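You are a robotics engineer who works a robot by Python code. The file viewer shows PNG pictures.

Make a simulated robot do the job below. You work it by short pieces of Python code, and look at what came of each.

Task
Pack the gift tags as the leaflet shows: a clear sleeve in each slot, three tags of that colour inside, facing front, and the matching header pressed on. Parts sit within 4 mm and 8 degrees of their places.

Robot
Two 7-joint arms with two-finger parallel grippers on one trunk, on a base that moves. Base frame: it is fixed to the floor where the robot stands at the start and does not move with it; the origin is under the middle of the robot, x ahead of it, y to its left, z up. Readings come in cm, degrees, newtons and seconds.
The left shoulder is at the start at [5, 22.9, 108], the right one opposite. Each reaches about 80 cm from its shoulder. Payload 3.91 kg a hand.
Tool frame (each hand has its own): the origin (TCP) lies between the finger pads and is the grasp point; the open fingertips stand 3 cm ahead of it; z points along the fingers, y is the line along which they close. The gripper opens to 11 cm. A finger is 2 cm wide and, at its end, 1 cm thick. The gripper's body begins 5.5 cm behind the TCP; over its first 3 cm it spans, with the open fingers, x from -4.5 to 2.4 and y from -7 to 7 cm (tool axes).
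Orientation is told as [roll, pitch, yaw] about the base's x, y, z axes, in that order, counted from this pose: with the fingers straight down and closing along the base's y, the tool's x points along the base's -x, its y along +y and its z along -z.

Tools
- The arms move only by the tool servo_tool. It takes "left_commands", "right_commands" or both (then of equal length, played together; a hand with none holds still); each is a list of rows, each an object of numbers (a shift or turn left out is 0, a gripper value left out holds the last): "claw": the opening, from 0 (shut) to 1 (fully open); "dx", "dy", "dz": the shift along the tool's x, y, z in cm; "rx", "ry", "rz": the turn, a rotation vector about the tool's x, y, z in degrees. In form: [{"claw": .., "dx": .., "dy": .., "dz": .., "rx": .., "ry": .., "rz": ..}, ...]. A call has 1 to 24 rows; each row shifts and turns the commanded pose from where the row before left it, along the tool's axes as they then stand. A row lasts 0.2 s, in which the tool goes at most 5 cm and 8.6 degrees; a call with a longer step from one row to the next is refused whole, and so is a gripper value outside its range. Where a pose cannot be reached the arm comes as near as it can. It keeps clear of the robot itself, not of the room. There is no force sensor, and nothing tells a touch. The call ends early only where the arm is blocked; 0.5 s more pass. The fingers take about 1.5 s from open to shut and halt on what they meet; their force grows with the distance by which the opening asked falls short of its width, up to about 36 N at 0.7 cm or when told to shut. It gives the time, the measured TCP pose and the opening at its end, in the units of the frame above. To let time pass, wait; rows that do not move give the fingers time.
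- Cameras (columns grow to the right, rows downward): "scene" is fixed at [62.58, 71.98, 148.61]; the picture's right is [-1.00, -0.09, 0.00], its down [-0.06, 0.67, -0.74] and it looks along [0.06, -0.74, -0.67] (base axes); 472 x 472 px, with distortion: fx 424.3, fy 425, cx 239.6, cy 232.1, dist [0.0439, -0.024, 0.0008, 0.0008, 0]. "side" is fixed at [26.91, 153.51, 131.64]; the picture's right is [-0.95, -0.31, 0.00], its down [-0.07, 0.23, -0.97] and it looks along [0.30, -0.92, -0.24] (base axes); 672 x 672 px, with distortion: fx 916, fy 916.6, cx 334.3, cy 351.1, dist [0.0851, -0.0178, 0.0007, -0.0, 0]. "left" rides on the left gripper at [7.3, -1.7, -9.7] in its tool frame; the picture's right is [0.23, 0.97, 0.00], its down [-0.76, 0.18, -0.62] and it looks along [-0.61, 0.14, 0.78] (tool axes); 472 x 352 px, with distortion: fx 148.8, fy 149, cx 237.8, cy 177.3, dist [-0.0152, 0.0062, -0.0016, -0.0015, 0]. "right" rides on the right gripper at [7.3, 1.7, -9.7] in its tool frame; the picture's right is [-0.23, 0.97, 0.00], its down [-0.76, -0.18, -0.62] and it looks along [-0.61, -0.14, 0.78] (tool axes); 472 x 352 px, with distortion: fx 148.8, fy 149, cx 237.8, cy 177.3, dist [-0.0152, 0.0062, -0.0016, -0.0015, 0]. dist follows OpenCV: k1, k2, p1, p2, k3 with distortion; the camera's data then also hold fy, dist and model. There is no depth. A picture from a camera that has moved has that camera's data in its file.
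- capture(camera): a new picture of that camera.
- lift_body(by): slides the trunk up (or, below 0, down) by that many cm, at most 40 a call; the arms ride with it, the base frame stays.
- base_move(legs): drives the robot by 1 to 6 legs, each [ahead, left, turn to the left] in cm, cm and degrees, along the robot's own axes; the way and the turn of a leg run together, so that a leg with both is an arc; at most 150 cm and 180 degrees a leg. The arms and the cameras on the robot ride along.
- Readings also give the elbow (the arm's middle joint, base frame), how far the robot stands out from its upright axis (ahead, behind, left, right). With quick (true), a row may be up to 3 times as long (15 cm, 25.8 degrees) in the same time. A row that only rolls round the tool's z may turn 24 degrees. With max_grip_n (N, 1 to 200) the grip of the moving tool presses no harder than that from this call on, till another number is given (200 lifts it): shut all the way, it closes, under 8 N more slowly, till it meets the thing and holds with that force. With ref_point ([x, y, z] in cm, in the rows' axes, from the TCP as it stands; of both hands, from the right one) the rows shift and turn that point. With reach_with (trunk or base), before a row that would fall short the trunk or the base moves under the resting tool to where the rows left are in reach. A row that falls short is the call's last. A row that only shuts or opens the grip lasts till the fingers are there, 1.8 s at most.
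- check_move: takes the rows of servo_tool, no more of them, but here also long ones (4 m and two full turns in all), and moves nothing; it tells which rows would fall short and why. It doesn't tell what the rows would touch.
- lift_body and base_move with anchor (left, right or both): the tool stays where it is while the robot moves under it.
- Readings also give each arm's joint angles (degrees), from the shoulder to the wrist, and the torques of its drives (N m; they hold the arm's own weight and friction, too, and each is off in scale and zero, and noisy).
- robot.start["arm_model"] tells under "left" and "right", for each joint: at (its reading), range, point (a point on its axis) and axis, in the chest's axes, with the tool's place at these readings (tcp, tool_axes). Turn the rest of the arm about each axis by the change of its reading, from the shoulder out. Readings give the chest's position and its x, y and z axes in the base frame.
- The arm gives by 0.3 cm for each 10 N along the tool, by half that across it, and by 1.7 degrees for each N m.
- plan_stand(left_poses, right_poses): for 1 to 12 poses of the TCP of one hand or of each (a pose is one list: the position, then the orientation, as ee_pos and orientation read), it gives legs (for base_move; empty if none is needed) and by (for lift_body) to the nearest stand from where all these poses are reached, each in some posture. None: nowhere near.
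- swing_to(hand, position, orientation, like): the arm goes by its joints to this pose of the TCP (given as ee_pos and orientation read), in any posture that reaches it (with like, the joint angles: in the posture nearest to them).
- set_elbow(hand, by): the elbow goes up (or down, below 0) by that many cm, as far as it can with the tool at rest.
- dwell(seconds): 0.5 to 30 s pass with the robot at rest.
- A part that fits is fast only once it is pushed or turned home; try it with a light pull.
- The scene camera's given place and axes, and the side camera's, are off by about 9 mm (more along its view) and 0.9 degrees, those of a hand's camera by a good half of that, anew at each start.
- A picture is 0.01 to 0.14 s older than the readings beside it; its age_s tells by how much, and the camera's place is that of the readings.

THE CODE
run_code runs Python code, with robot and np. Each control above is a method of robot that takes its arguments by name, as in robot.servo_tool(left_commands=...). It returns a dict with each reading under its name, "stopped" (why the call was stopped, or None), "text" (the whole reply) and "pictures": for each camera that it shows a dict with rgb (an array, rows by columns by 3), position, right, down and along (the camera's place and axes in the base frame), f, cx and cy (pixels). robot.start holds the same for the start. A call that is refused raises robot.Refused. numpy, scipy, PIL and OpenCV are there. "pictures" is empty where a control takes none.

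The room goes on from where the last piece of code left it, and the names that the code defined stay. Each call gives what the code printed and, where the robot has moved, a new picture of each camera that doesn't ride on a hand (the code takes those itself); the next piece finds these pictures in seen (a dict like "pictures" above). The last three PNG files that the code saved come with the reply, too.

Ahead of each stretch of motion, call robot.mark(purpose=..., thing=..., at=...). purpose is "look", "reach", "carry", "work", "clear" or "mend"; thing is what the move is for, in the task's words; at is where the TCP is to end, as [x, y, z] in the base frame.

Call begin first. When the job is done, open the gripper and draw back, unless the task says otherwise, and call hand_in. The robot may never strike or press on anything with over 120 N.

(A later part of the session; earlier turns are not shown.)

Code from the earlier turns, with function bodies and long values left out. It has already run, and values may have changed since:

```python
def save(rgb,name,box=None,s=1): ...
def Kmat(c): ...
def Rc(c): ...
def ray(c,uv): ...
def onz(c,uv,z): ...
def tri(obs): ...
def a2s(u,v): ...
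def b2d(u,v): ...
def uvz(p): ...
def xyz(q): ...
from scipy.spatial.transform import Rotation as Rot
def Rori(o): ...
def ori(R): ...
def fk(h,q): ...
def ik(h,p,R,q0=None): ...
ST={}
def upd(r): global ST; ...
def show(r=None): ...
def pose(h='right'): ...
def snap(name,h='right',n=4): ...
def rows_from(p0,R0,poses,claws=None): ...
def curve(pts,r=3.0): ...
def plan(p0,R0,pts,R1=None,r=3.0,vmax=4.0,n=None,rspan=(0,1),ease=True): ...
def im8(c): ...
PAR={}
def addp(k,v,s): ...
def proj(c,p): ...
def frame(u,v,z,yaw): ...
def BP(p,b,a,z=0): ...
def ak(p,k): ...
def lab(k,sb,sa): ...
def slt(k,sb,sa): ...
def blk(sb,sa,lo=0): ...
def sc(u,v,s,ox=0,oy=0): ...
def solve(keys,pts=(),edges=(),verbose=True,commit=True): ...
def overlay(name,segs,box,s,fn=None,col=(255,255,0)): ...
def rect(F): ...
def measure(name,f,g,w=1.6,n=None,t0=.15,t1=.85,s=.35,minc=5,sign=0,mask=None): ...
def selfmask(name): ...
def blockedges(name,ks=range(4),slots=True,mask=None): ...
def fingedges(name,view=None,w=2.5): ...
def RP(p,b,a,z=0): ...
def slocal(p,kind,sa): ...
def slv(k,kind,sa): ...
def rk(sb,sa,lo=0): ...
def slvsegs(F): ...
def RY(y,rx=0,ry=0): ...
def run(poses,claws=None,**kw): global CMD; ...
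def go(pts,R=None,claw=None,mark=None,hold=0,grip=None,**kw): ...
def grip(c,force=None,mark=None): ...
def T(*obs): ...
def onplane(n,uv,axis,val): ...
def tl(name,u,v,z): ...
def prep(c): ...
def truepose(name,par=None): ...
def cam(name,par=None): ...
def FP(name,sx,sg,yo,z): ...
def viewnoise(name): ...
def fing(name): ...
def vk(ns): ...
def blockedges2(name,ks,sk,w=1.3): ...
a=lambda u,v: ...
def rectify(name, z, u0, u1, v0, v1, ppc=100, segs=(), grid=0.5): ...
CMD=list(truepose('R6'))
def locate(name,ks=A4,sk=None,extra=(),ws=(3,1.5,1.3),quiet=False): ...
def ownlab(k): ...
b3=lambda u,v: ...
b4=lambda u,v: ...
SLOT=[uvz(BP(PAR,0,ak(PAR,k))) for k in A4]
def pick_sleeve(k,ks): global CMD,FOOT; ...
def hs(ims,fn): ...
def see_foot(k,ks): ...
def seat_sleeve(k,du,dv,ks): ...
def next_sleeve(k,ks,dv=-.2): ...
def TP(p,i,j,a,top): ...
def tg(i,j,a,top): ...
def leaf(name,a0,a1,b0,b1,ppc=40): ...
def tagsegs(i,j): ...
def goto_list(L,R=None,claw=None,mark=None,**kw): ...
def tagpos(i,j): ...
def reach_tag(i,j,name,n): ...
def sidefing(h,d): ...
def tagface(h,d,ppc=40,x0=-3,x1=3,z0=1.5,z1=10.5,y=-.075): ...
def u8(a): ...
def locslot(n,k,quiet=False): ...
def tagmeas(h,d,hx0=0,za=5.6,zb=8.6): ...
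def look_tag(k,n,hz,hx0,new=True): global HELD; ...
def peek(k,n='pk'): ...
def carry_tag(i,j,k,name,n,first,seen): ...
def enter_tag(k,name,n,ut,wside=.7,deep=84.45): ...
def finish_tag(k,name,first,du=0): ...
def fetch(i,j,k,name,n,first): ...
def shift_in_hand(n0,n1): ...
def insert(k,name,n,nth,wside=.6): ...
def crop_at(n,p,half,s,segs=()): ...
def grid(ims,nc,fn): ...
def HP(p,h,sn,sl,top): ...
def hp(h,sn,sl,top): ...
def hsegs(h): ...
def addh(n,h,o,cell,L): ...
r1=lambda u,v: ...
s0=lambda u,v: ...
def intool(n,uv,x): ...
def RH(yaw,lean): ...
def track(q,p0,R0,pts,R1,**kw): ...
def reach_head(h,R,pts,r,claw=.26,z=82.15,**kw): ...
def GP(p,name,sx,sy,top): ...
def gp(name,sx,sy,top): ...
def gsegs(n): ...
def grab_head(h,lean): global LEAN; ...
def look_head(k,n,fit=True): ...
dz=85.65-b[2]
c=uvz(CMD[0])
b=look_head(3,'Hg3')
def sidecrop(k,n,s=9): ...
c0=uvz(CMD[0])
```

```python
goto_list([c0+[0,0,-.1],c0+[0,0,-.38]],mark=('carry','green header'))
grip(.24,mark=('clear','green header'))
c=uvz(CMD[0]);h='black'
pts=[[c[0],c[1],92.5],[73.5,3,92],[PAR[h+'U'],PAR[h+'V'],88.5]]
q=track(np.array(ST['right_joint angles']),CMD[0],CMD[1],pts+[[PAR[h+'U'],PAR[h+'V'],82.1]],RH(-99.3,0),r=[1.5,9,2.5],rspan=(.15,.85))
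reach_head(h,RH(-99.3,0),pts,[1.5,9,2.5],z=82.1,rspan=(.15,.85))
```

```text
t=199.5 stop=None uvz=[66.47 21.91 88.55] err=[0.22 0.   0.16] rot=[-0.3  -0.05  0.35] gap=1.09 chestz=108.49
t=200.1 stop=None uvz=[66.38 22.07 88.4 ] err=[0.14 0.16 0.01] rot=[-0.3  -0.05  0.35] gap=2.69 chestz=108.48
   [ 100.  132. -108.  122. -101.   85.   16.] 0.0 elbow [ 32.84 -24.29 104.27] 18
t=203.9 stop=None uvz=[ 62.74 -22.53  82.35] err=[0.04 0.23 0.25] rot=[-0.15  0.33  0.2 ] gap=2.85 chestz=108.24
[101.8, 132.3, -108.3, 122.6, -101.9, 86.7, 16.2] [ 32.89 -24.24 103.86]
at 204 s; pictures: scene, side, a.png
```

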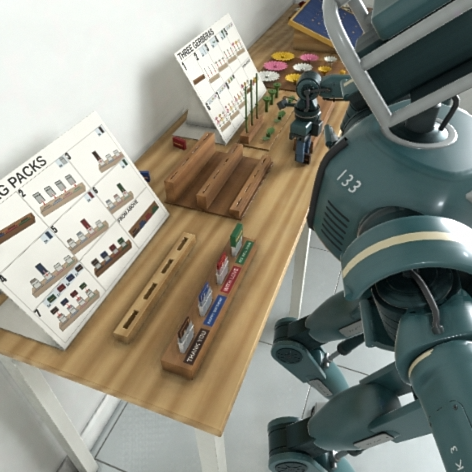

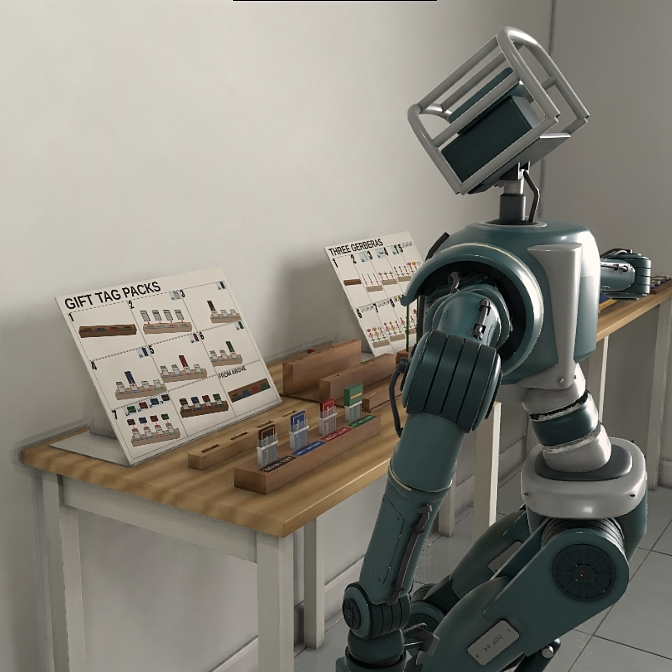

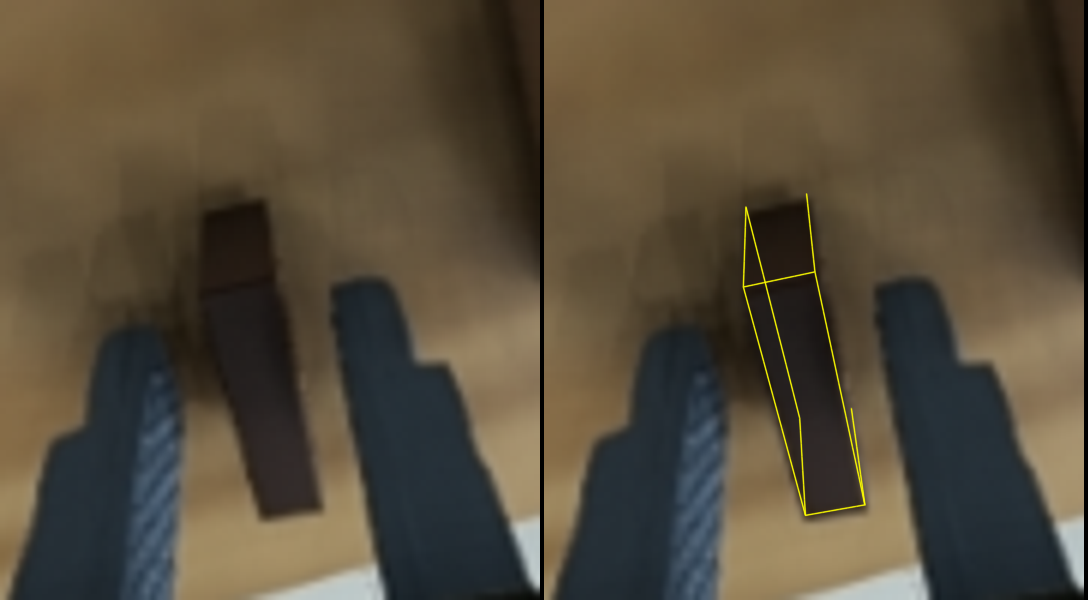

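```python
PAR['hT']=.565;PAR['hL']=2.28
l=grab_head('black',0);c=uvz(CMD[0]);s=SLOT[0]
go([[c[0],c[1],89],[72.5,3,94],[s[0]-.1,s[1]-l[0]-.1,94.3],[s[0]-.1,s[1]-l[0]-.1,87.3+l[2]]],RY(-.2,.3,-.1),mark=('carry','brown header'),r=[3,9,1.8],vmax=4.7,hold=1,rspan=(.12,.85))
b=look_head(0,'Hk1')
```

```text
t=205.1 stop=None uvz=[ 62.74 -22.54  82.36] err=[0.05 0.22 0.26] rot=[-0.15  0.33  0.2 ] gap=1.09 chestz=108.24
in hand [-0.08  0.12  4.42]
t=209.9 stop=None uvz=[66.1  47.64 91.65] err=[-0.03  0.   -0.07] rot=[-0.   0.1  0.2] gap=1.09 chestz=108.24
Hk1 read [66.08 47.71 91.67] vis [66.08 47.74 91.67] rot [ 0.26  0.02 -0.03] n 3 rms 0.7
gx=-0.16±0.03 gy=-0.01±0.02 gz=4.41±0.03 groll=-0.21±0.40 gtilt=0.08±0.27 rms 0.4
[0.04, -0.06, -0.04, -0.04, 0.21, 0.02, -0.07]
bottom [66.06 47.59 87.25] slot [66.24 47.66 81.08] [12.67, 0.46, 5.41, -0.87, -0.07, -0.15, 0.0]
at 210 s; pictures: scene, side, a.png
```

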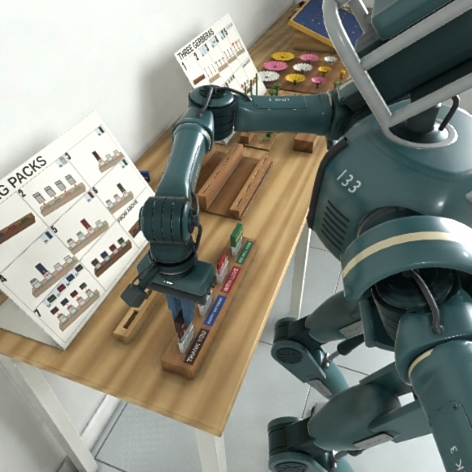

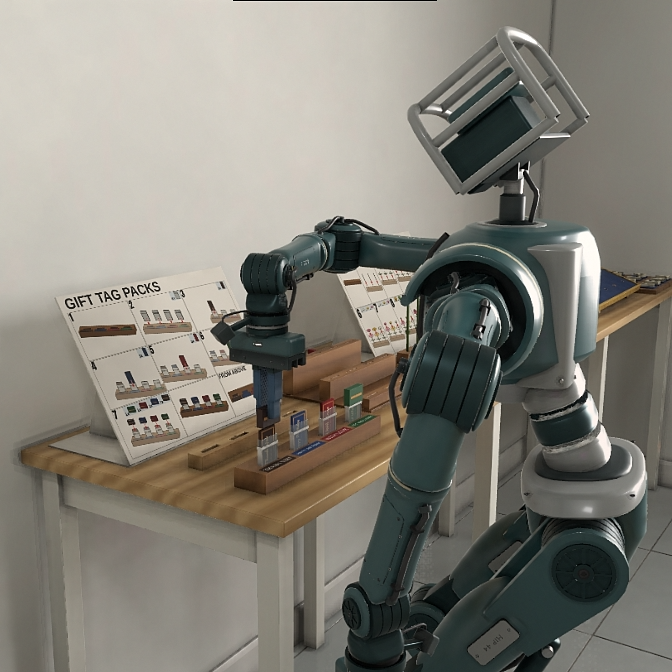

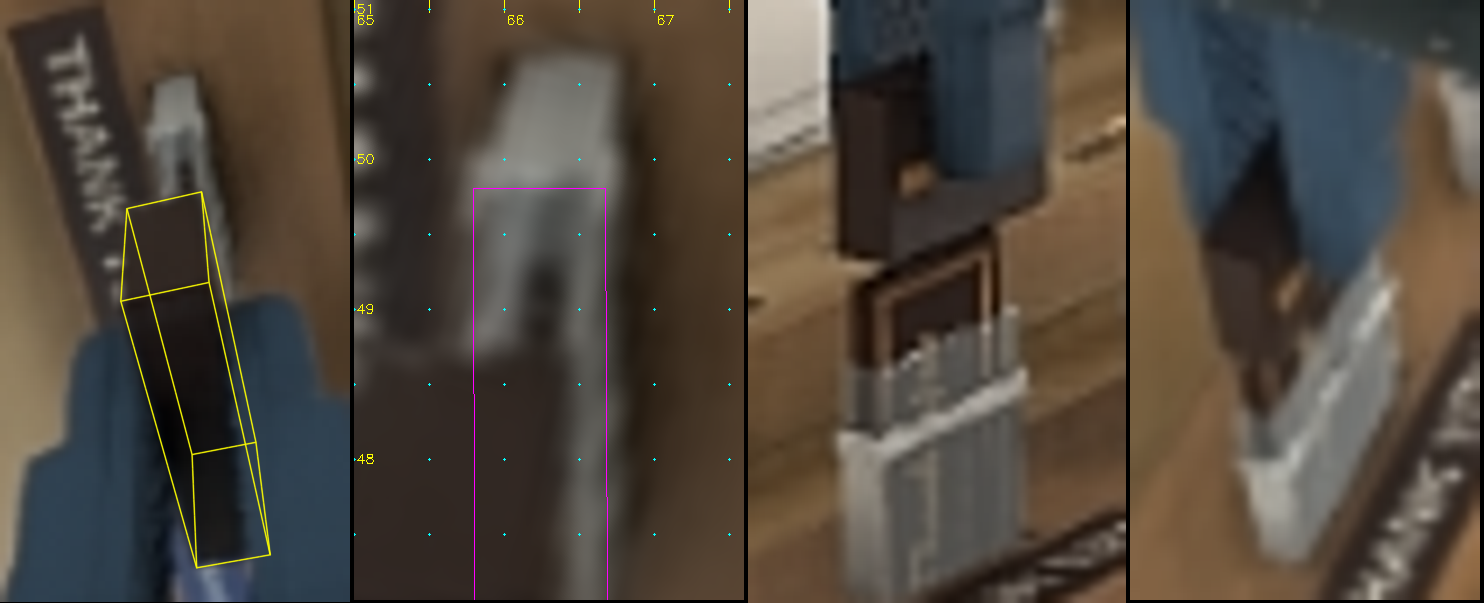

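```python
c=uvz(CMD[0]);dz=85.6-b[2];du,dv=.17,.08
goto_list([c+[du,dv,-.15],c+[du,dv,-.7],c+[du,dv,dz]],mark=('carry','brown header'))
b=look_head(0,'Hk2')
```

```text
t=211.1 stop=None uvz=[66.34 47.97 90.11] err=[0.04 0.25 0.04] rot=[-0.2  0.2  0.1] gap=1.09 chestz=108.24
Hk2 read [66.38 47.98 90.05] vis [66.33 47.94 90.06] rot [ 0.14  0.1  -0.07] n 3 rms 0.74
gx=-0.21±0.03 gy=-0.01±0.02 gz=4.53±0.04 groll=-0.27±0.40 gtilt=0.07±0.28 rms 0.53
[-0.02, 0.01, 0.26, 0.12, -0.06, -0.14, 0.46]
bottom [66.31 47.72 85.53] slot [66.24 47.66 81.08] [13.19, 1.29, 5.53, -0.2, -0.03, -0.06, 0.05]
at 211 s; pictures: scene, side, a.png
```

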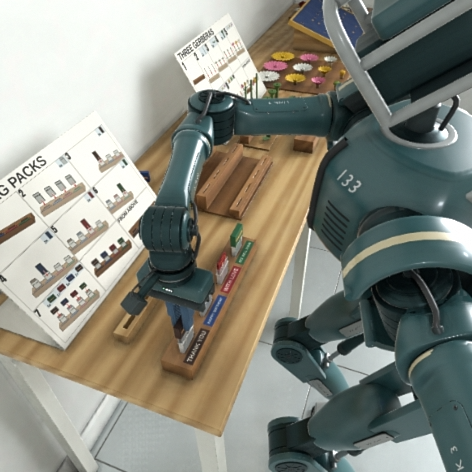

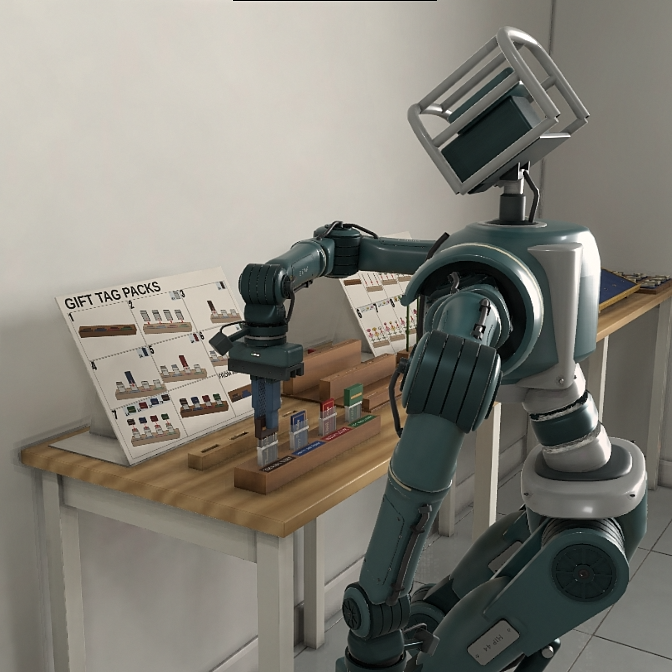

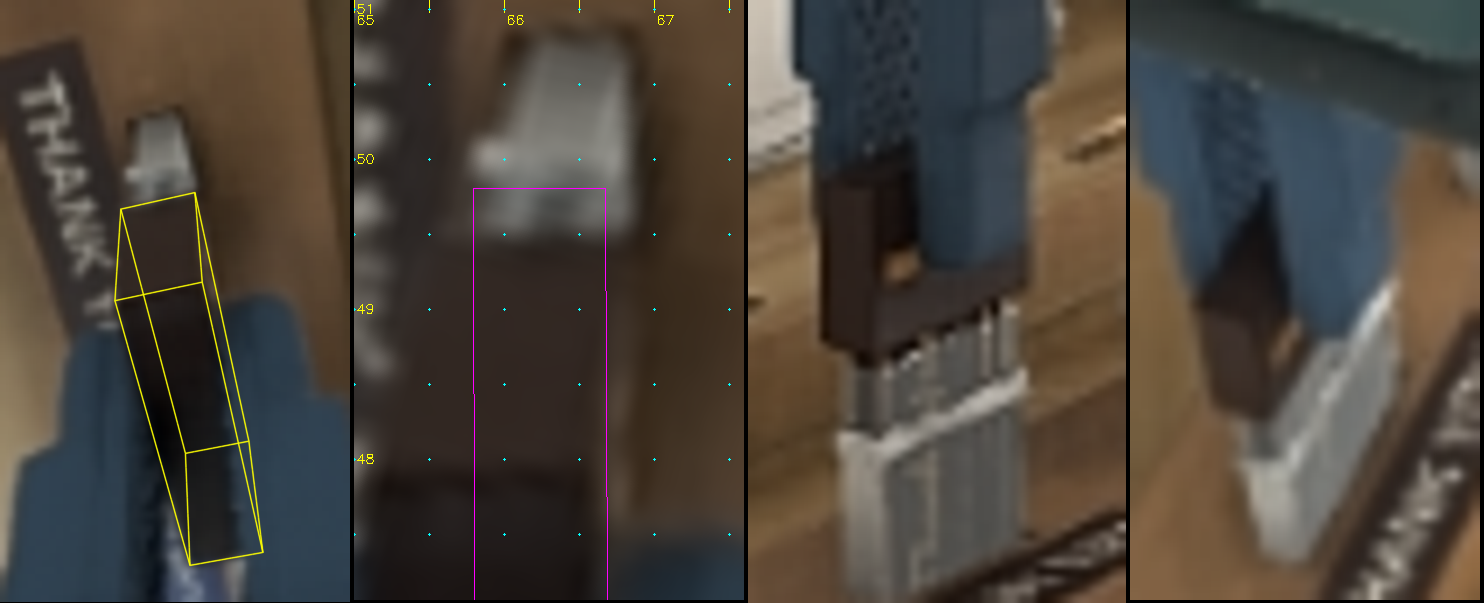

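```python
def bottom_now(k,n):
    snap(n,n=6);snap('D'+n,'side',6);locate(n,tuple(range(max(0,k-1),k+1)),());return uvz(GP(PAR,n,0,0,0))
def press_head(k,h,n,b,du,dv):
    global CSEAT
    nm=h+' header';c=uvz(CMD[0])+[du,dv,0];z0=c[2]-b[2]
    goto_list([c+[0,0,-.12],c+[0,0,-.45],[c[0],c[1],z0+84.75]],mark=('work',nm))
    b1=bottom_now(k,n+'a');print('bottom',b1,ST['right_joint torques'])
    if b1[2]>85.0: print('STUCK');look_head(k,n+'a');return False
    goto_list([[c[0],c[1],z0+84.15],[c[0],c[1],z0+83.55],[c[0],c[1],z0+83.52]],mark=('work',nm))
    b2=bottom_now(k,n+'b');print('pressed',b2,ST['right_joint torques'])
    goto_list([[c[0],c[1],z0+84.2],[c[0],c[1],z0+84.6]],mark=('work',nm))
    b3=bottom_now(k,n+'c');print('pulled',b3,ST['right_joint torques'])
    CSEAT=np.array([c[0],c[1],z0+83.95])
    hs([sidecrop(k,'D'+n+x) for x in 'abc'],'a.png');return True
press_head(0,'brown','Hk3',b,-.02,-.09)
```

```text
t=212.2 stop=None uvz=[66.36 47.95 89.1 ] err=[ 0.07  0.32 -0.19] rot=[-0.2  0.2  0.1] gap=1.09 chestz=108.23
Hk3a read [66.36 47.91 89.16] vis [66.36 47.88 89.17] rot [ 0.12  0.11 -0.1 ] n 3 rms 0.24
bottom [66.33 47.66 84.63] [12.39, 0.19, 5.42, -0.47, -0.07, -0.14, 0.04]
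t=213.0 stop=None uvz=[66.27 47.82 88.57] err=[-0.02  0.19  0.51] rot=[-0.3  0.1  0.1] gap=1.09 chestz=108.15
Hk3b read [66.27 47.86 88.57] vis [66.31 47.85 88.57] rot [ 0.05  0.   -0.14] n 3 rms 0.13
pressed [66.29 47.62 84.03] [9.06, 0.09, 2.46, 0.22, -0.17, -0.17, 0.1]
t=213.7 stop=None uvz=[66.26 47.78 88.96] err=[-0.03  0.15 -0.18] rot=[-0.1  0.1  0.2] gap=1.09 chestz=108.22
Hk3c read [66.25 47.8  89.04] vis [66.26 47.81 89.03] rot [ 0.2  -0.02 -0.02] n 3 rms 0.42
pulled [66.25 47.6  84.5 ] [13.4, 1.1, 5.89, -0.16, 0.04, -0.03, 0.01]
at 214 s; pictures: scene, side, a.png
```

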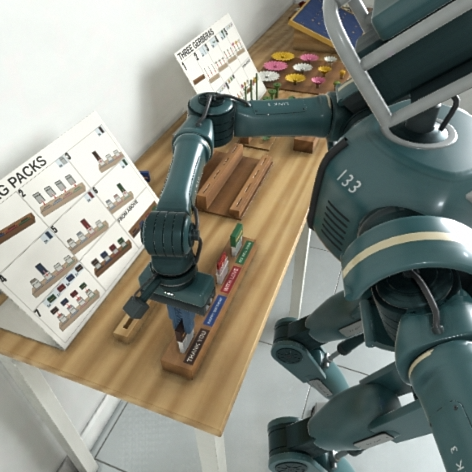

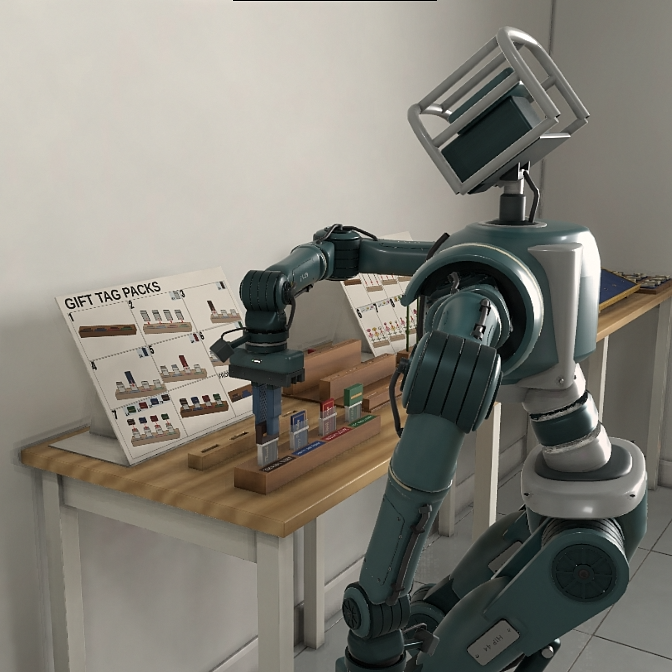

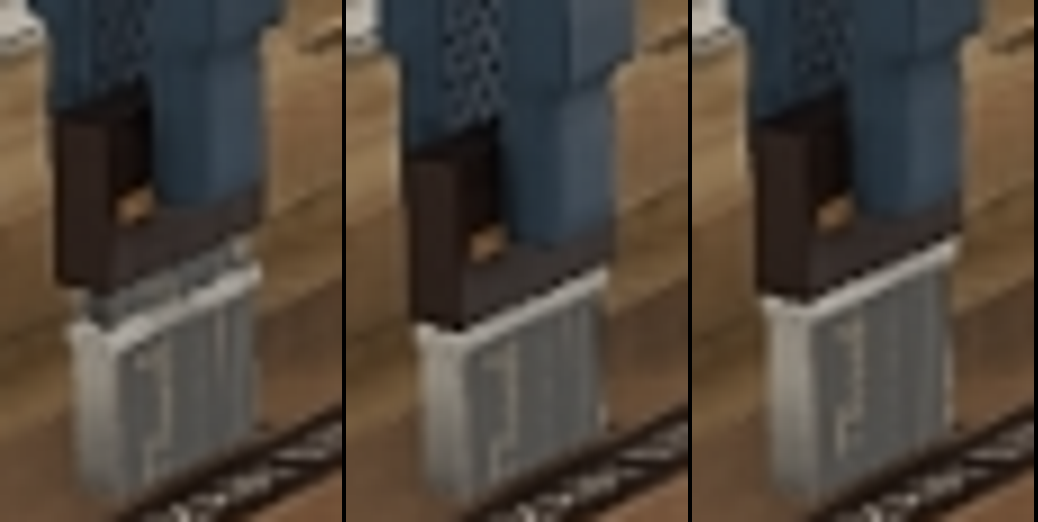

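```python
goto_list([CSEAT+[0,0,.2],CSEAT],mark=('carry','brown header'))
grip(.24,mark=('clear','brown header'))
def RHH(yaw,lean,roll=0): return RY(yaw)@Rot.from_euler('x',roll,degrees=True).as_matrix()@Rot.from_euler('y',-lean,degrees=True).as_matrix()
def head_target(h,R):
    tip=xyz([PAR[h+'U'],PAR[h+'V'],79.9]);return uvz(tip-R@[0,0,2.15])
c=uvz(CMD[0]);q0=np.array(ST['right_joint angles']);ch=np.array(ST['chest position'])
for yaw,lean in((111.7,20),(106,18),(102,15)):
    R=RHH(yaw,lean);t=head_target('blue',R);print(yaw,lean,t)
    q=track(q0,CMD[0],CMD[1],[[c[0],c[1],93],[85,6,94],[t[0]-1,t[1]-.4,91.5],t],R,r=[1.5,10,3.5],rspan=(.12,.88),vmax=4.6)
for roll in(-10,10):
    R=RHH(76,15,roll);print(roll,uvz(-R[:,2]),head_target('red',R))
```

```text
t=214.3 stop=None uvz=[66.38 47.74 88.58] err=[0.09 0.11 0.09] rot=[-0.3  0.2  0.2] gap=1.09 chestz=108.24
t=215.1 stop=None uvz=[66.19 47.81 88.38] err=[-0.1   0.18 -0.11] rot=[-0.3  0.3  0.2] gap=2.68 chestz=108.23
111.7 20 [102.63   1.71  81.92]
   [  88.   54. -103.   70.  -90.   56. -169.] 0.24 elbow [ 70.37 -13.71 107.04] 21
106 18 [102.67   1.8   81.94]
   [  84.   52.  -97.   68.  -94.   61. -164.] 0.0 elbow [ 70.72 -13.09 106.  ] 21
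102 15 [102.76   1.86  81.98]
   [  84.   50.  -96.   64.  -94.   65. -161.] 0.0 elbow [ 71.37 -12.05 105.9 ] 21
-10 [-0.29 -0.1   0.95] [100.67 -18.18  81.95]
10 [-0.21  0.23  0.95] [100.85 -17.48  81.95]
at 215 s; pictures: scene, side
```

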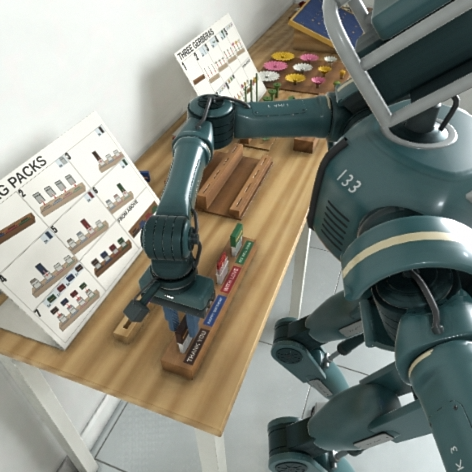

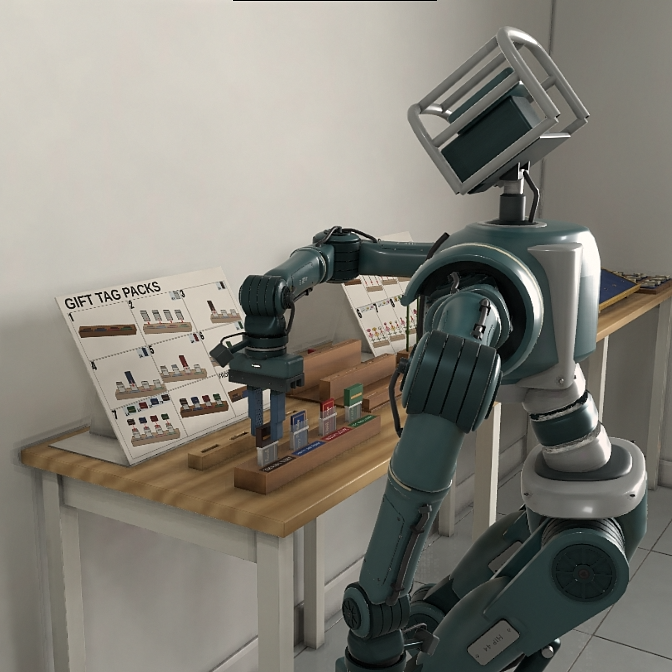

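```python
def reach_head(h,R,pts,r,claw=.29,**kw):
    go(pts,R,claw=claw,mark=('reach',h+' header'),r=r,vmax=4.5,hold=1,**kw)
    n='HR'+h;snap(n,n=6);viewnoise(n);print(ST['right_joint angles'],uvz(ST['right_elbow']))
    hs([overlay(n,hsegs(h),(140,60,340,200),4)],'a.png')
R=RHH(105,16);t=head_target('blue',R)
reach_head('blue',R,[[c[0],c[1],93],[85,6,94],[t[0]-1,t[1]-.4,91.5],t],[1.5,10,3.5],rspan=(.12,.88))
```

```text
t=219.9 stop=None uvz=[102.8    1.92  82.04] err=[0.07 0.09 0.07] rot=[-0.24  0.14  0.15] gap=3.21 chestz=108.38
[83.0, 50.7, -93.8, 65.4, -94.8, 64.6, -163.8] [ 71.09 -12.37 105.91]
at 220 s; pictures: scene, side, a.png
```

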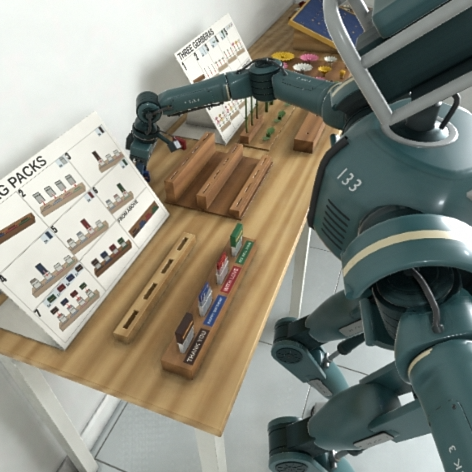

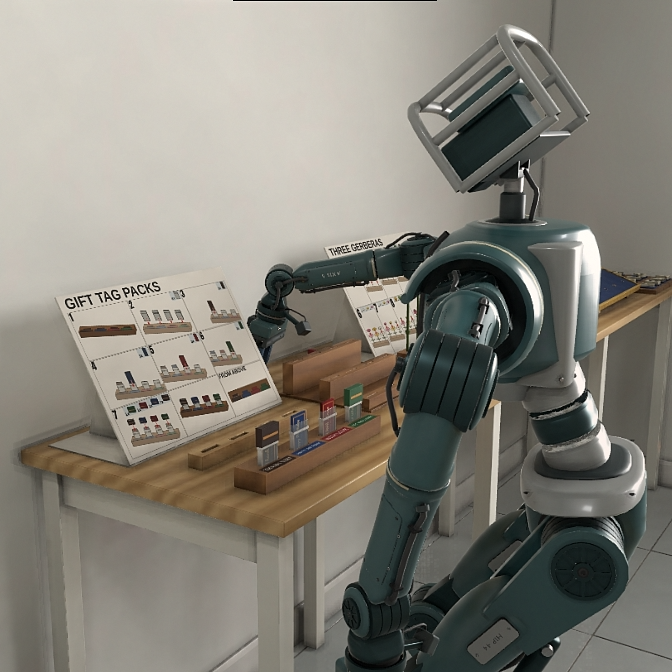

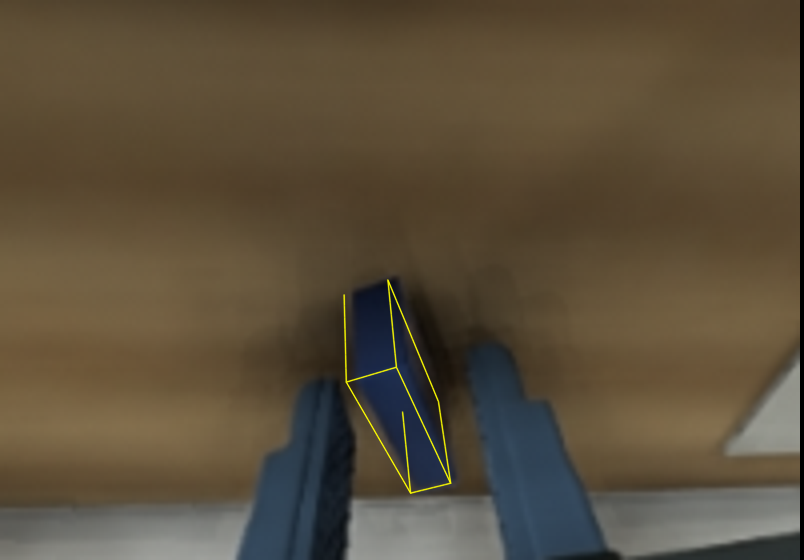

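```python
def RPL(lean): return RY(-.2,.3,-.15)@Rot.from_euler('y',-lean,degrees=True).as_matrix()
l=grab_head('blue',16);c=uvz(CMD[0]);s=SLOT[1]
go([[c[0]-.6,c[1]-.2,93],[85,6,95],[s[0]-.03,s[1]-l[0]-.1,94.3],[s[0]-.03,s[1]-l[0]-.1,87.3+l[2]]],RPL(16),mark=('carry','blue header'),r=[3.5,10,1.8],vmax=4.5,hold=1,rspan=(.15,.85))
b=look_head(1,'Hb1')
```

```text
t=220.8 stop=None uvz=[102.81   1.92  82.07] err=[0.07 0.09 0.1 ] rot=[-0.24  0.14  0.15] gap=1.11 chestz=108.38
in hand [-0.53 -0.18  4.21]
t=225.0 stop=None uvz=[66.29 39.62 91.4 ] err=[ 0.06  0.04 -0.11] rot=[-0.1   0.44  0.12] gap=1.1 chestz=108.12
Hb1 read [66.28 39.64 91.49] vis [66.36 39.7  91.45] rot [-15.8    0.21  -0.05] n 6 rms 0.44
gx=-0.48±0.03 gy=-0.02±0.02 gz=4.25±0.03 groll=-0.12±0.37 gtilt=0.09±0.27 rms 0.4
[0.05, -0.07, -0.04, 0.1, -0.16, 0.24, 0.05]
bottom [66.32 39.23 87.2 ] slot [66.26 39.15 81.08] [12.44, 1.96, 5.21, -0.67, 0.0, 0.19, 0.05]
at 225 s; pictures: scene, side, a.png
```

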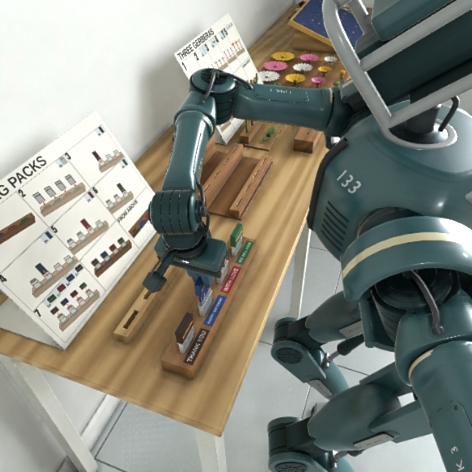

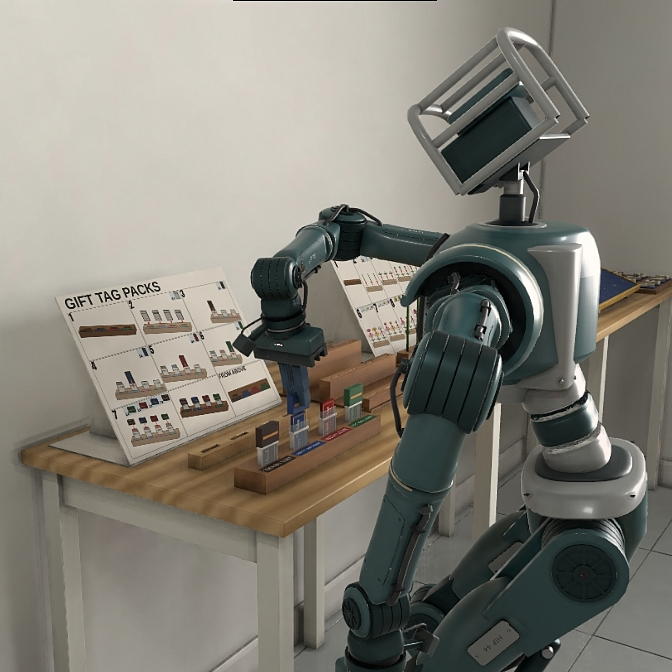

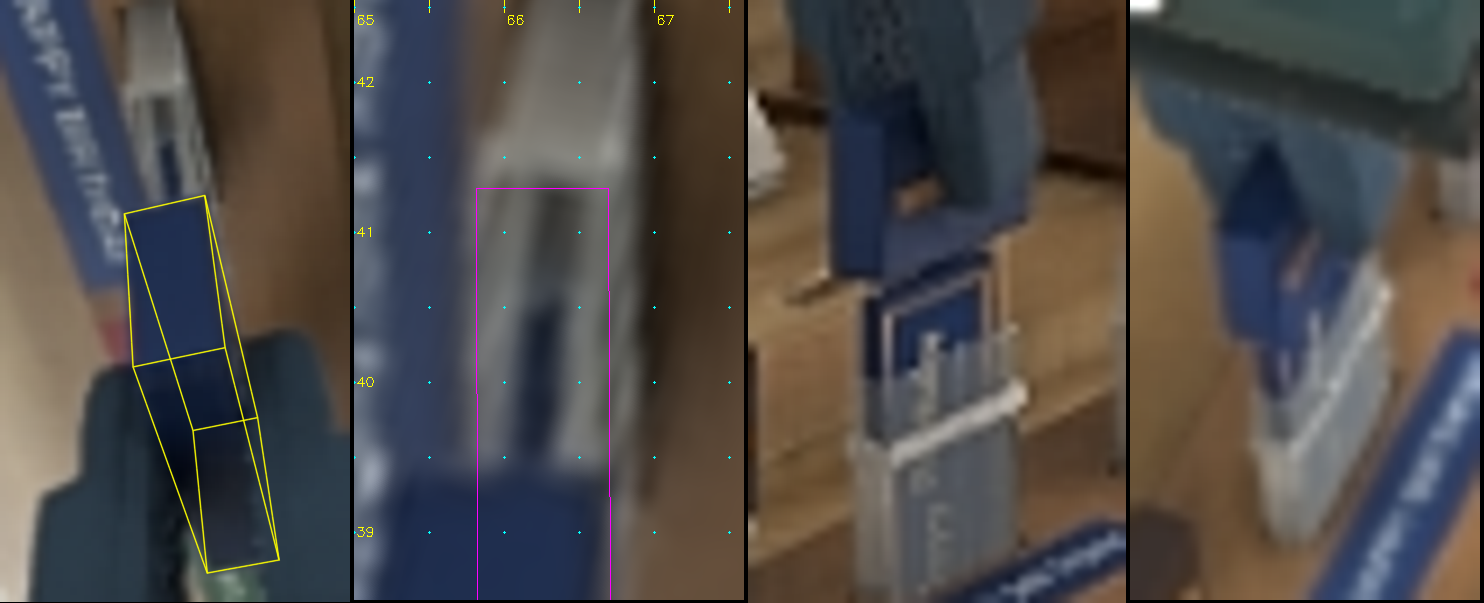

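```python
def cap(k,h,n,b,tu,tv):
    c=uvz(CMD[0]);dz=85.6-b[2];du,dv=(tu-b[0])*.85-.02,(tv-b[1])*.85
    goto_list([c+[du,dv,-.15],c+[du,dv,-.7],c+[du,dv,dz]],mark=('carry',h+' header'))
    b=bottom_now(k,n);print('at mouth',b);du,dv=tu-b[0],tv-b[1]
    if max(abs(du),abs(dv))>.22 or b[2]>85.9: look_head(k,n);return False
    return press_head(k,h,n,b,du*.8,dv*.8)
cap(1,'blue','Hb2',b,66.31,39.14)
```

```text
t=226.0 stop=None uvz=[66.29 39.64 89.85] err=[ 0.09  0.13 -0.06] rot=[-0.2   0.44  0.22] gap=1.1 chestz=108.12
Hb2 read [66.32 39.59 89.88] vis [66.28 39.67 89.85] rot [-15.93   0.23   0.01] n 5 rms 0.38
at mouth [66.24 39.18 85.6 ]
t=226.9 stop=None uvz=[66.25 39.6  89.04] err=[-0.01  0.13 -0.02] rot=[-0.1   0.34  0.25] gap=1.1 chestz=108.12
Hb2a read [66.29 39.59 89.06] vis [66.28 39.66 89.02] rot [-15.77   0.1    0.  ] n 5 rms 0.29
bottom [66.25 39.19 84.77] [12.71, 0.88, 5.17, -0.5, 0.07, 0.19, 0.02]
t=227.7 stop=None uvz=[66.41 39.69 88.33] err=[0.15 0.22 0.5 ] rot=[-0.2   0.15  0.3 ] gap=1.1 chestz=108.17
Hb2b read [66.37 39.61 88.39] vis [66.35 39.68 88.35] rot [-15.93  -0.05   0.04] n 5 rms 0.37
pressed [66.33 39.19 84.1 ] [7.9, 0.58, 2.03, -0.85, -0.31, -1.2, -0.04]
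t=228.5 stop=None uvz=[66.34 39.51 88.78] err=[ 0.08  0.03 -0.13] rot=[-0.1   0.25  0.37] gap=1.1 chestz=108.12
Hb2c read [66.32 39.55 88.79] vis [66.35 39.63 88.73] rot [-15.85   0.11   0.07] n 5 rms 0.33
pulled [66.31 39.15 84.48] [13.45, 1.66, 5.6, -0.57, 0.13, 0.33, 0.0]
at 228 s; pictures: scene, side, a.png
```

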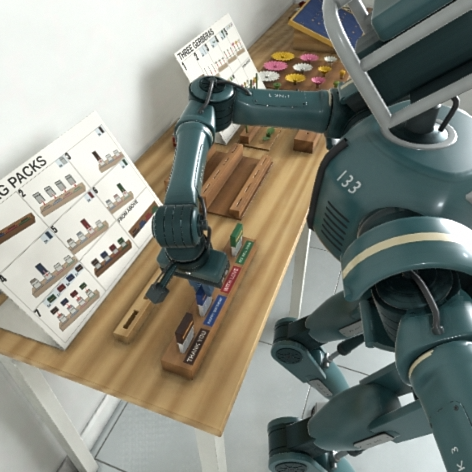

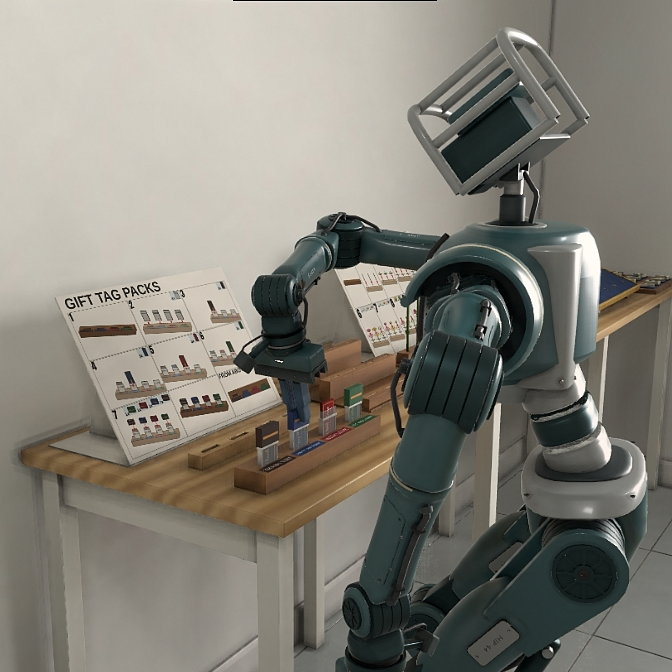

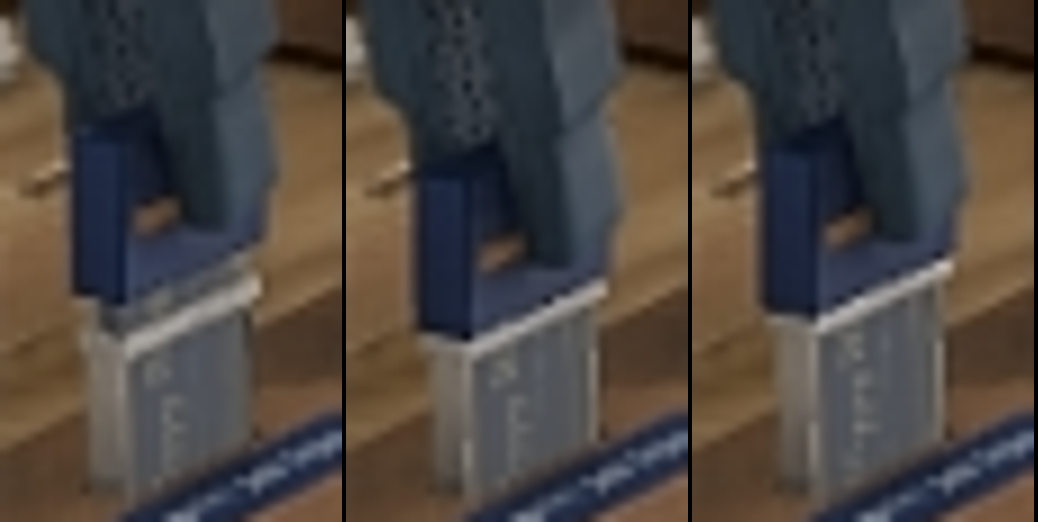

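```python
goto_list([CSEAT+[0,0,.2],CSEAT],mark=('carry','blue header'))
grip(.24,mark=('clear','blue header'))
c=uvz(CMD[0]);R=RHH(76,16,10);t=head_target('red',R)+[0,0,.15]
pts=[[c[0],c[1]+.6,93],[86,-2,95],[t[0]-1.3,t[1]+2,92],t];r_=[1.5,10,3.5]
q=track(np.array(ST['right_joint angles']),CMD[0],CMD[1],pts,R,r=r_,rspan=(.12,.85),vmax=4.5)
box=np.array([[x,y,z] for x in(-2.6,2.6) for y in(-6.2,6.2) for z in(-5.5,-12)]+[[-4.6,y,z] for y in(-2.5,2.5) for z in(-5.5,-11)]+[[x,y,z] for x in(-5,5) for y in(-6,6) for z in(-14,-24)])
mv=min(min(uvz(p+R_@k)[1] for k in box) for p,R_ in plan(CMD[0],CMD[1],[xyz(np.array(x,float)) for x in pts],R,r=r_,rspan=(.12,.85),vmax=4.5));print('nearest v',mv)
if mv>-23 and q[6]>-167: reach_head('red',R,pts,r_,rspan=(.12,.85))
```

```text
t=229.0 stop=None uvz=[66.4  39.55 88.5 ] err=[0.14 0.08 0.24] rot=[-0.1   0.25  0.27] gap=1.1 chestz=108.14
t=229.8 stop=None uvz=[66.29 39.52 88.11] err=[ 0.03  0.05 -0.15] rot=[-0.2   0.25  0.27] gap=2.6 chestz=108.13
   [  90.   61. -108.   59.  -98.   65. -150.] 0.0 elbow [ 67.67 -17.09 107.62] 22
nearest v -22.618984962512414
t=234.8 stop=None uvz=[101.19 -17.13  82.22] err=[0.38 0.34 0.13] rot=[-0.24  0.3   0.07] gap=3.22 chestz=108.31
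[90.7, 60.3, -109.3, 58.5, -97.3, 65.1, -149.7] [ 68.05 -16.87 107.65]
at 235 s; pictures: scene, side, a.png
```

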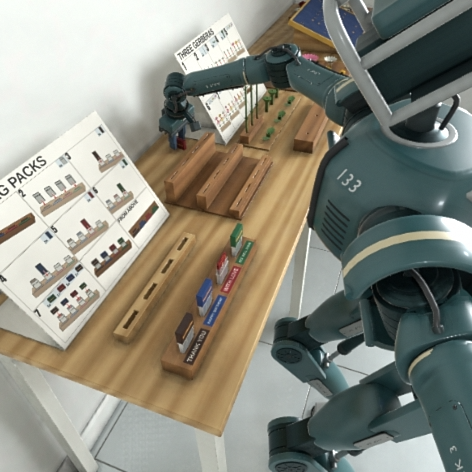

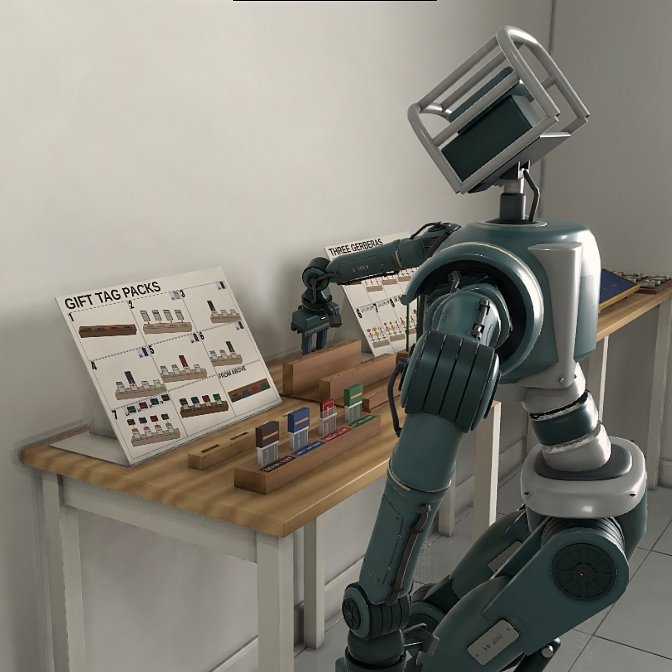

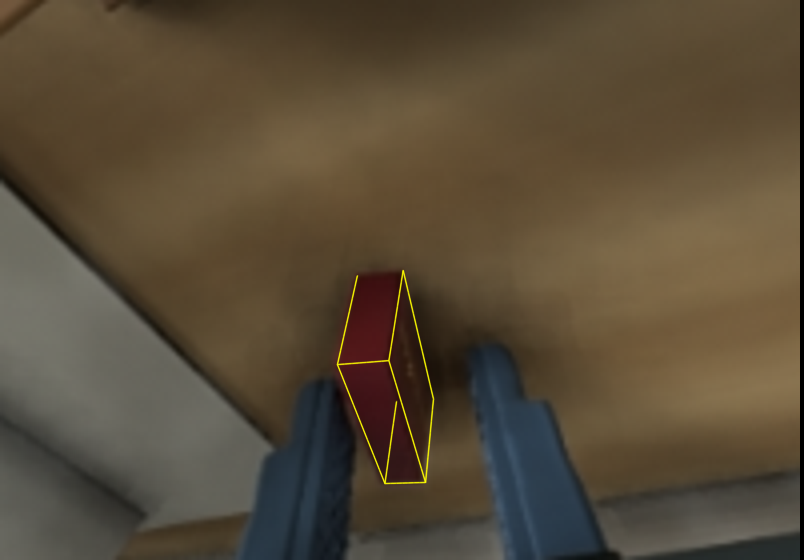

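```python
l=grab_head('red',16);c=uvz(CMD[0]);s=SLOT[2]
if .95<ST['right_finger_gap']<1.25:
    go([[c[0]-1.2,c[1]+2,93],[86,-2,95],[s[0]-.03,s[1]-l[0]-.12,94.3],[s[0]-.03,s[1]-l[0]-.12,87.35+l[2]]],RPL(16),mark=('carry','red header'),r=[3.5,10,1.8],vmax=4.5,hold=1,rspan=(.2,.85))
    addp('gx',l[0],.2);addp('gz',l[2],.2);addp('groll',0,2)
    b=look_head(2,'Hr1')
```

```text
t=235.7 stop=None uvz=[101.2  -17.14  82.23] err=[0.38 0.33 0.14] rot=[-0.24  0.3   0.07] gap=1.12 chestz=108.31
in hand [-0.36 -0.03  4.35]
t=240.2 stop=None uvz=[66.37 30.78 91.59] err=[ 0.12 -0.09 -0.11] rot=[-0.2   0.15  0.4 ] gap=1.06 chestz=108.11
Hr1 read [66.33 30.8  91.66] vis [66.31 30.88 91.62] rot [-15.96  -0.02   0.19] n 6 rms 0.39
gx=-0.26±0.03 gy=-0.00±0.02 gz=4.20±0.03 groll=-0.24±0.44 gtilt=-0.01±0.28 rms 0.56
[-0.0, -0.11, -0.08, 0.05, -0.18, 0.23, -0.2]
bottom [66.31 30.61 87.43] slot [66.28 30.63 81.08] [12.9, 1.74, 5.17, -0.73, 0.04, 0.23, 0.0]
at 240 s; pictures: scene, side, a.png
```

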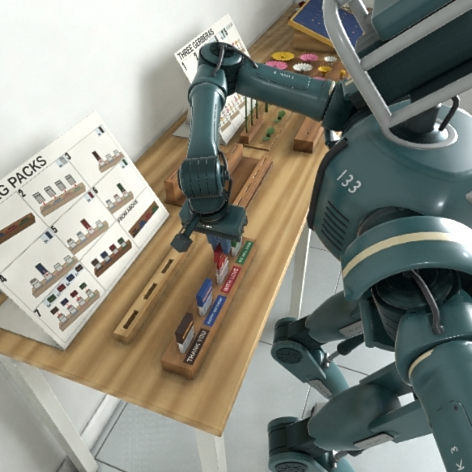

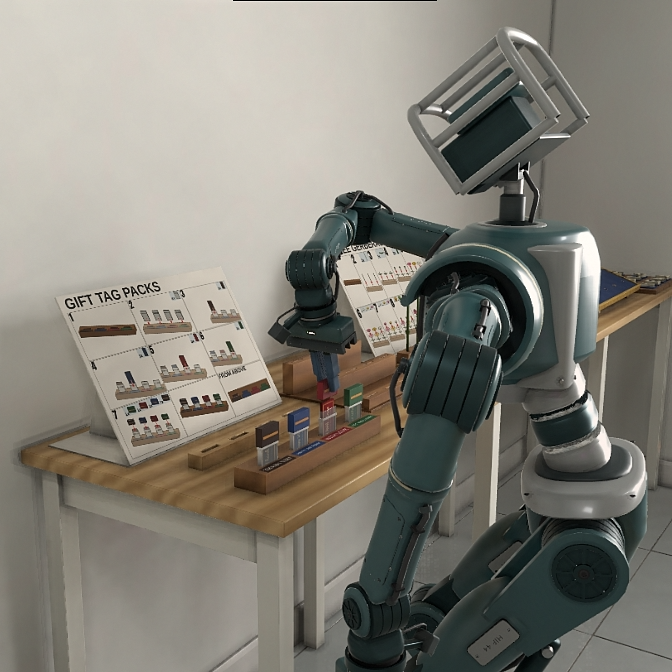

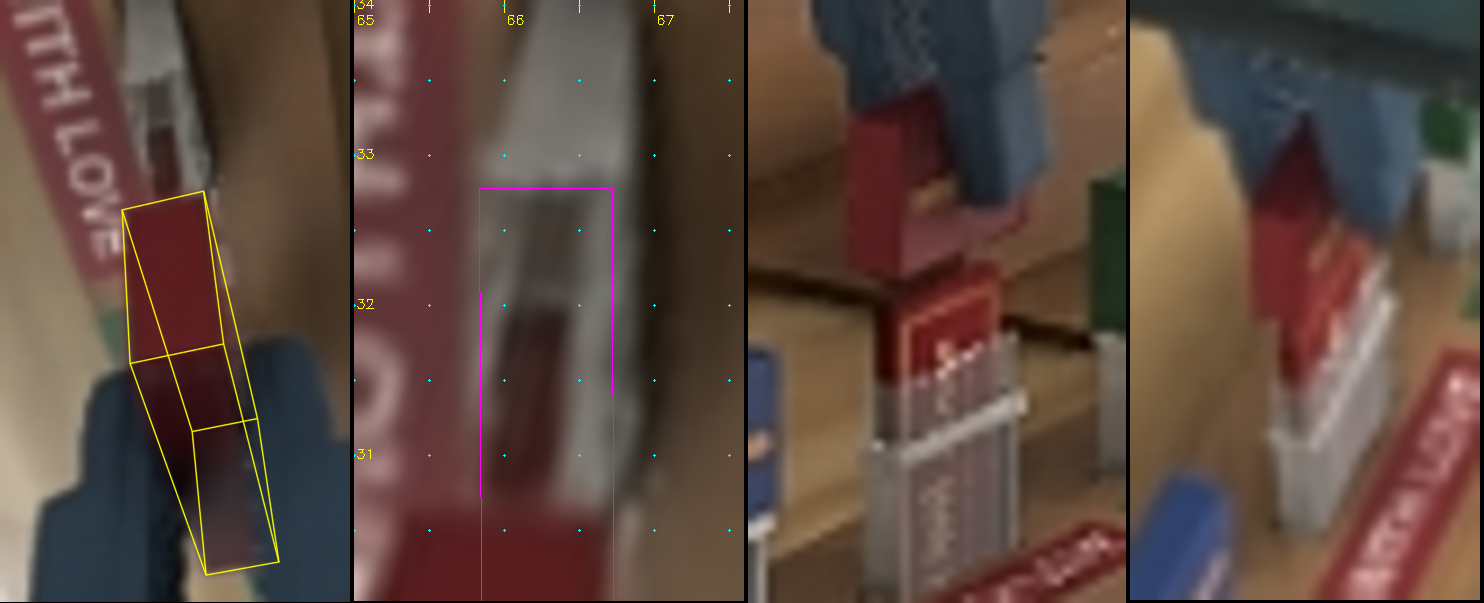

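```python
cap(2,'red','Hr2',b,66.32,30.58)
```

```text
t=241.1 stop=None uvz=[66.46 30.82 89.83] err=[ 0.22 -0.03 -0.05] rot=[-0.2   0.15  0.4 ] gap=1.06 chestz=108.11
Hr2 read [66.37 30.87 89.81] vis [66.3  30.92 89.82] rot [-15.89  -0.02   0.19] n 6 rms 0.39
at mouth [66.3  30.65 85.63]
t=242.1 stop=None uvz=[66.35 30.85 89.07] err=[0.1  0.06 0.07] rot=[-0.2   0.15  0.4 ] gap=1.06 chestz=108.11
Hr2a read [66.3  30.84 89.11] vis [66.31 30.9  89.06] rot [-15.93  -0.05   0.17] n 5 rms 0.32
bottom [66.31 30.63 84.87] [11.89, 0.92, 4.92, -0.54, 0.0, 0.23, 0.03]
t=242.7 stop=None uvz=[66.27 30.92 88.38] err=[0.01 0.13 0.61] rot=[-0.3   0.05  0.43] gap=1.06 chestz=108.17
Hr2b read [66.27 30.91 88.42] vis [66.27 30.99 88.36] rot [-16.01  -0.15   0.19] n 5 rms 0.43
pressed [66.28 30.71 84.16] [7.58, -0.93, 2.25, -0.79, -0.51, -1.4, 0.07]
t=243.6 stop=None uvz=[66.26 30.95 88.89] err=[0.01 0.16 0.04] rot=[-0.3   0.15  0.4 ] gap=1.06 chestz=108.11
Hr2c read [66.28 30.93 88.91] vis [66.32 31.   88.85] rot [-16.01  -0.05   0.2 ] n 5 rms 0.4
pulled [66.32 30.72 84.65] [12.78, 1.57, 5.33, -1.15, 0.09, 0.28, -0.01]
at 244 s; pictures: scene, side, a.png
```

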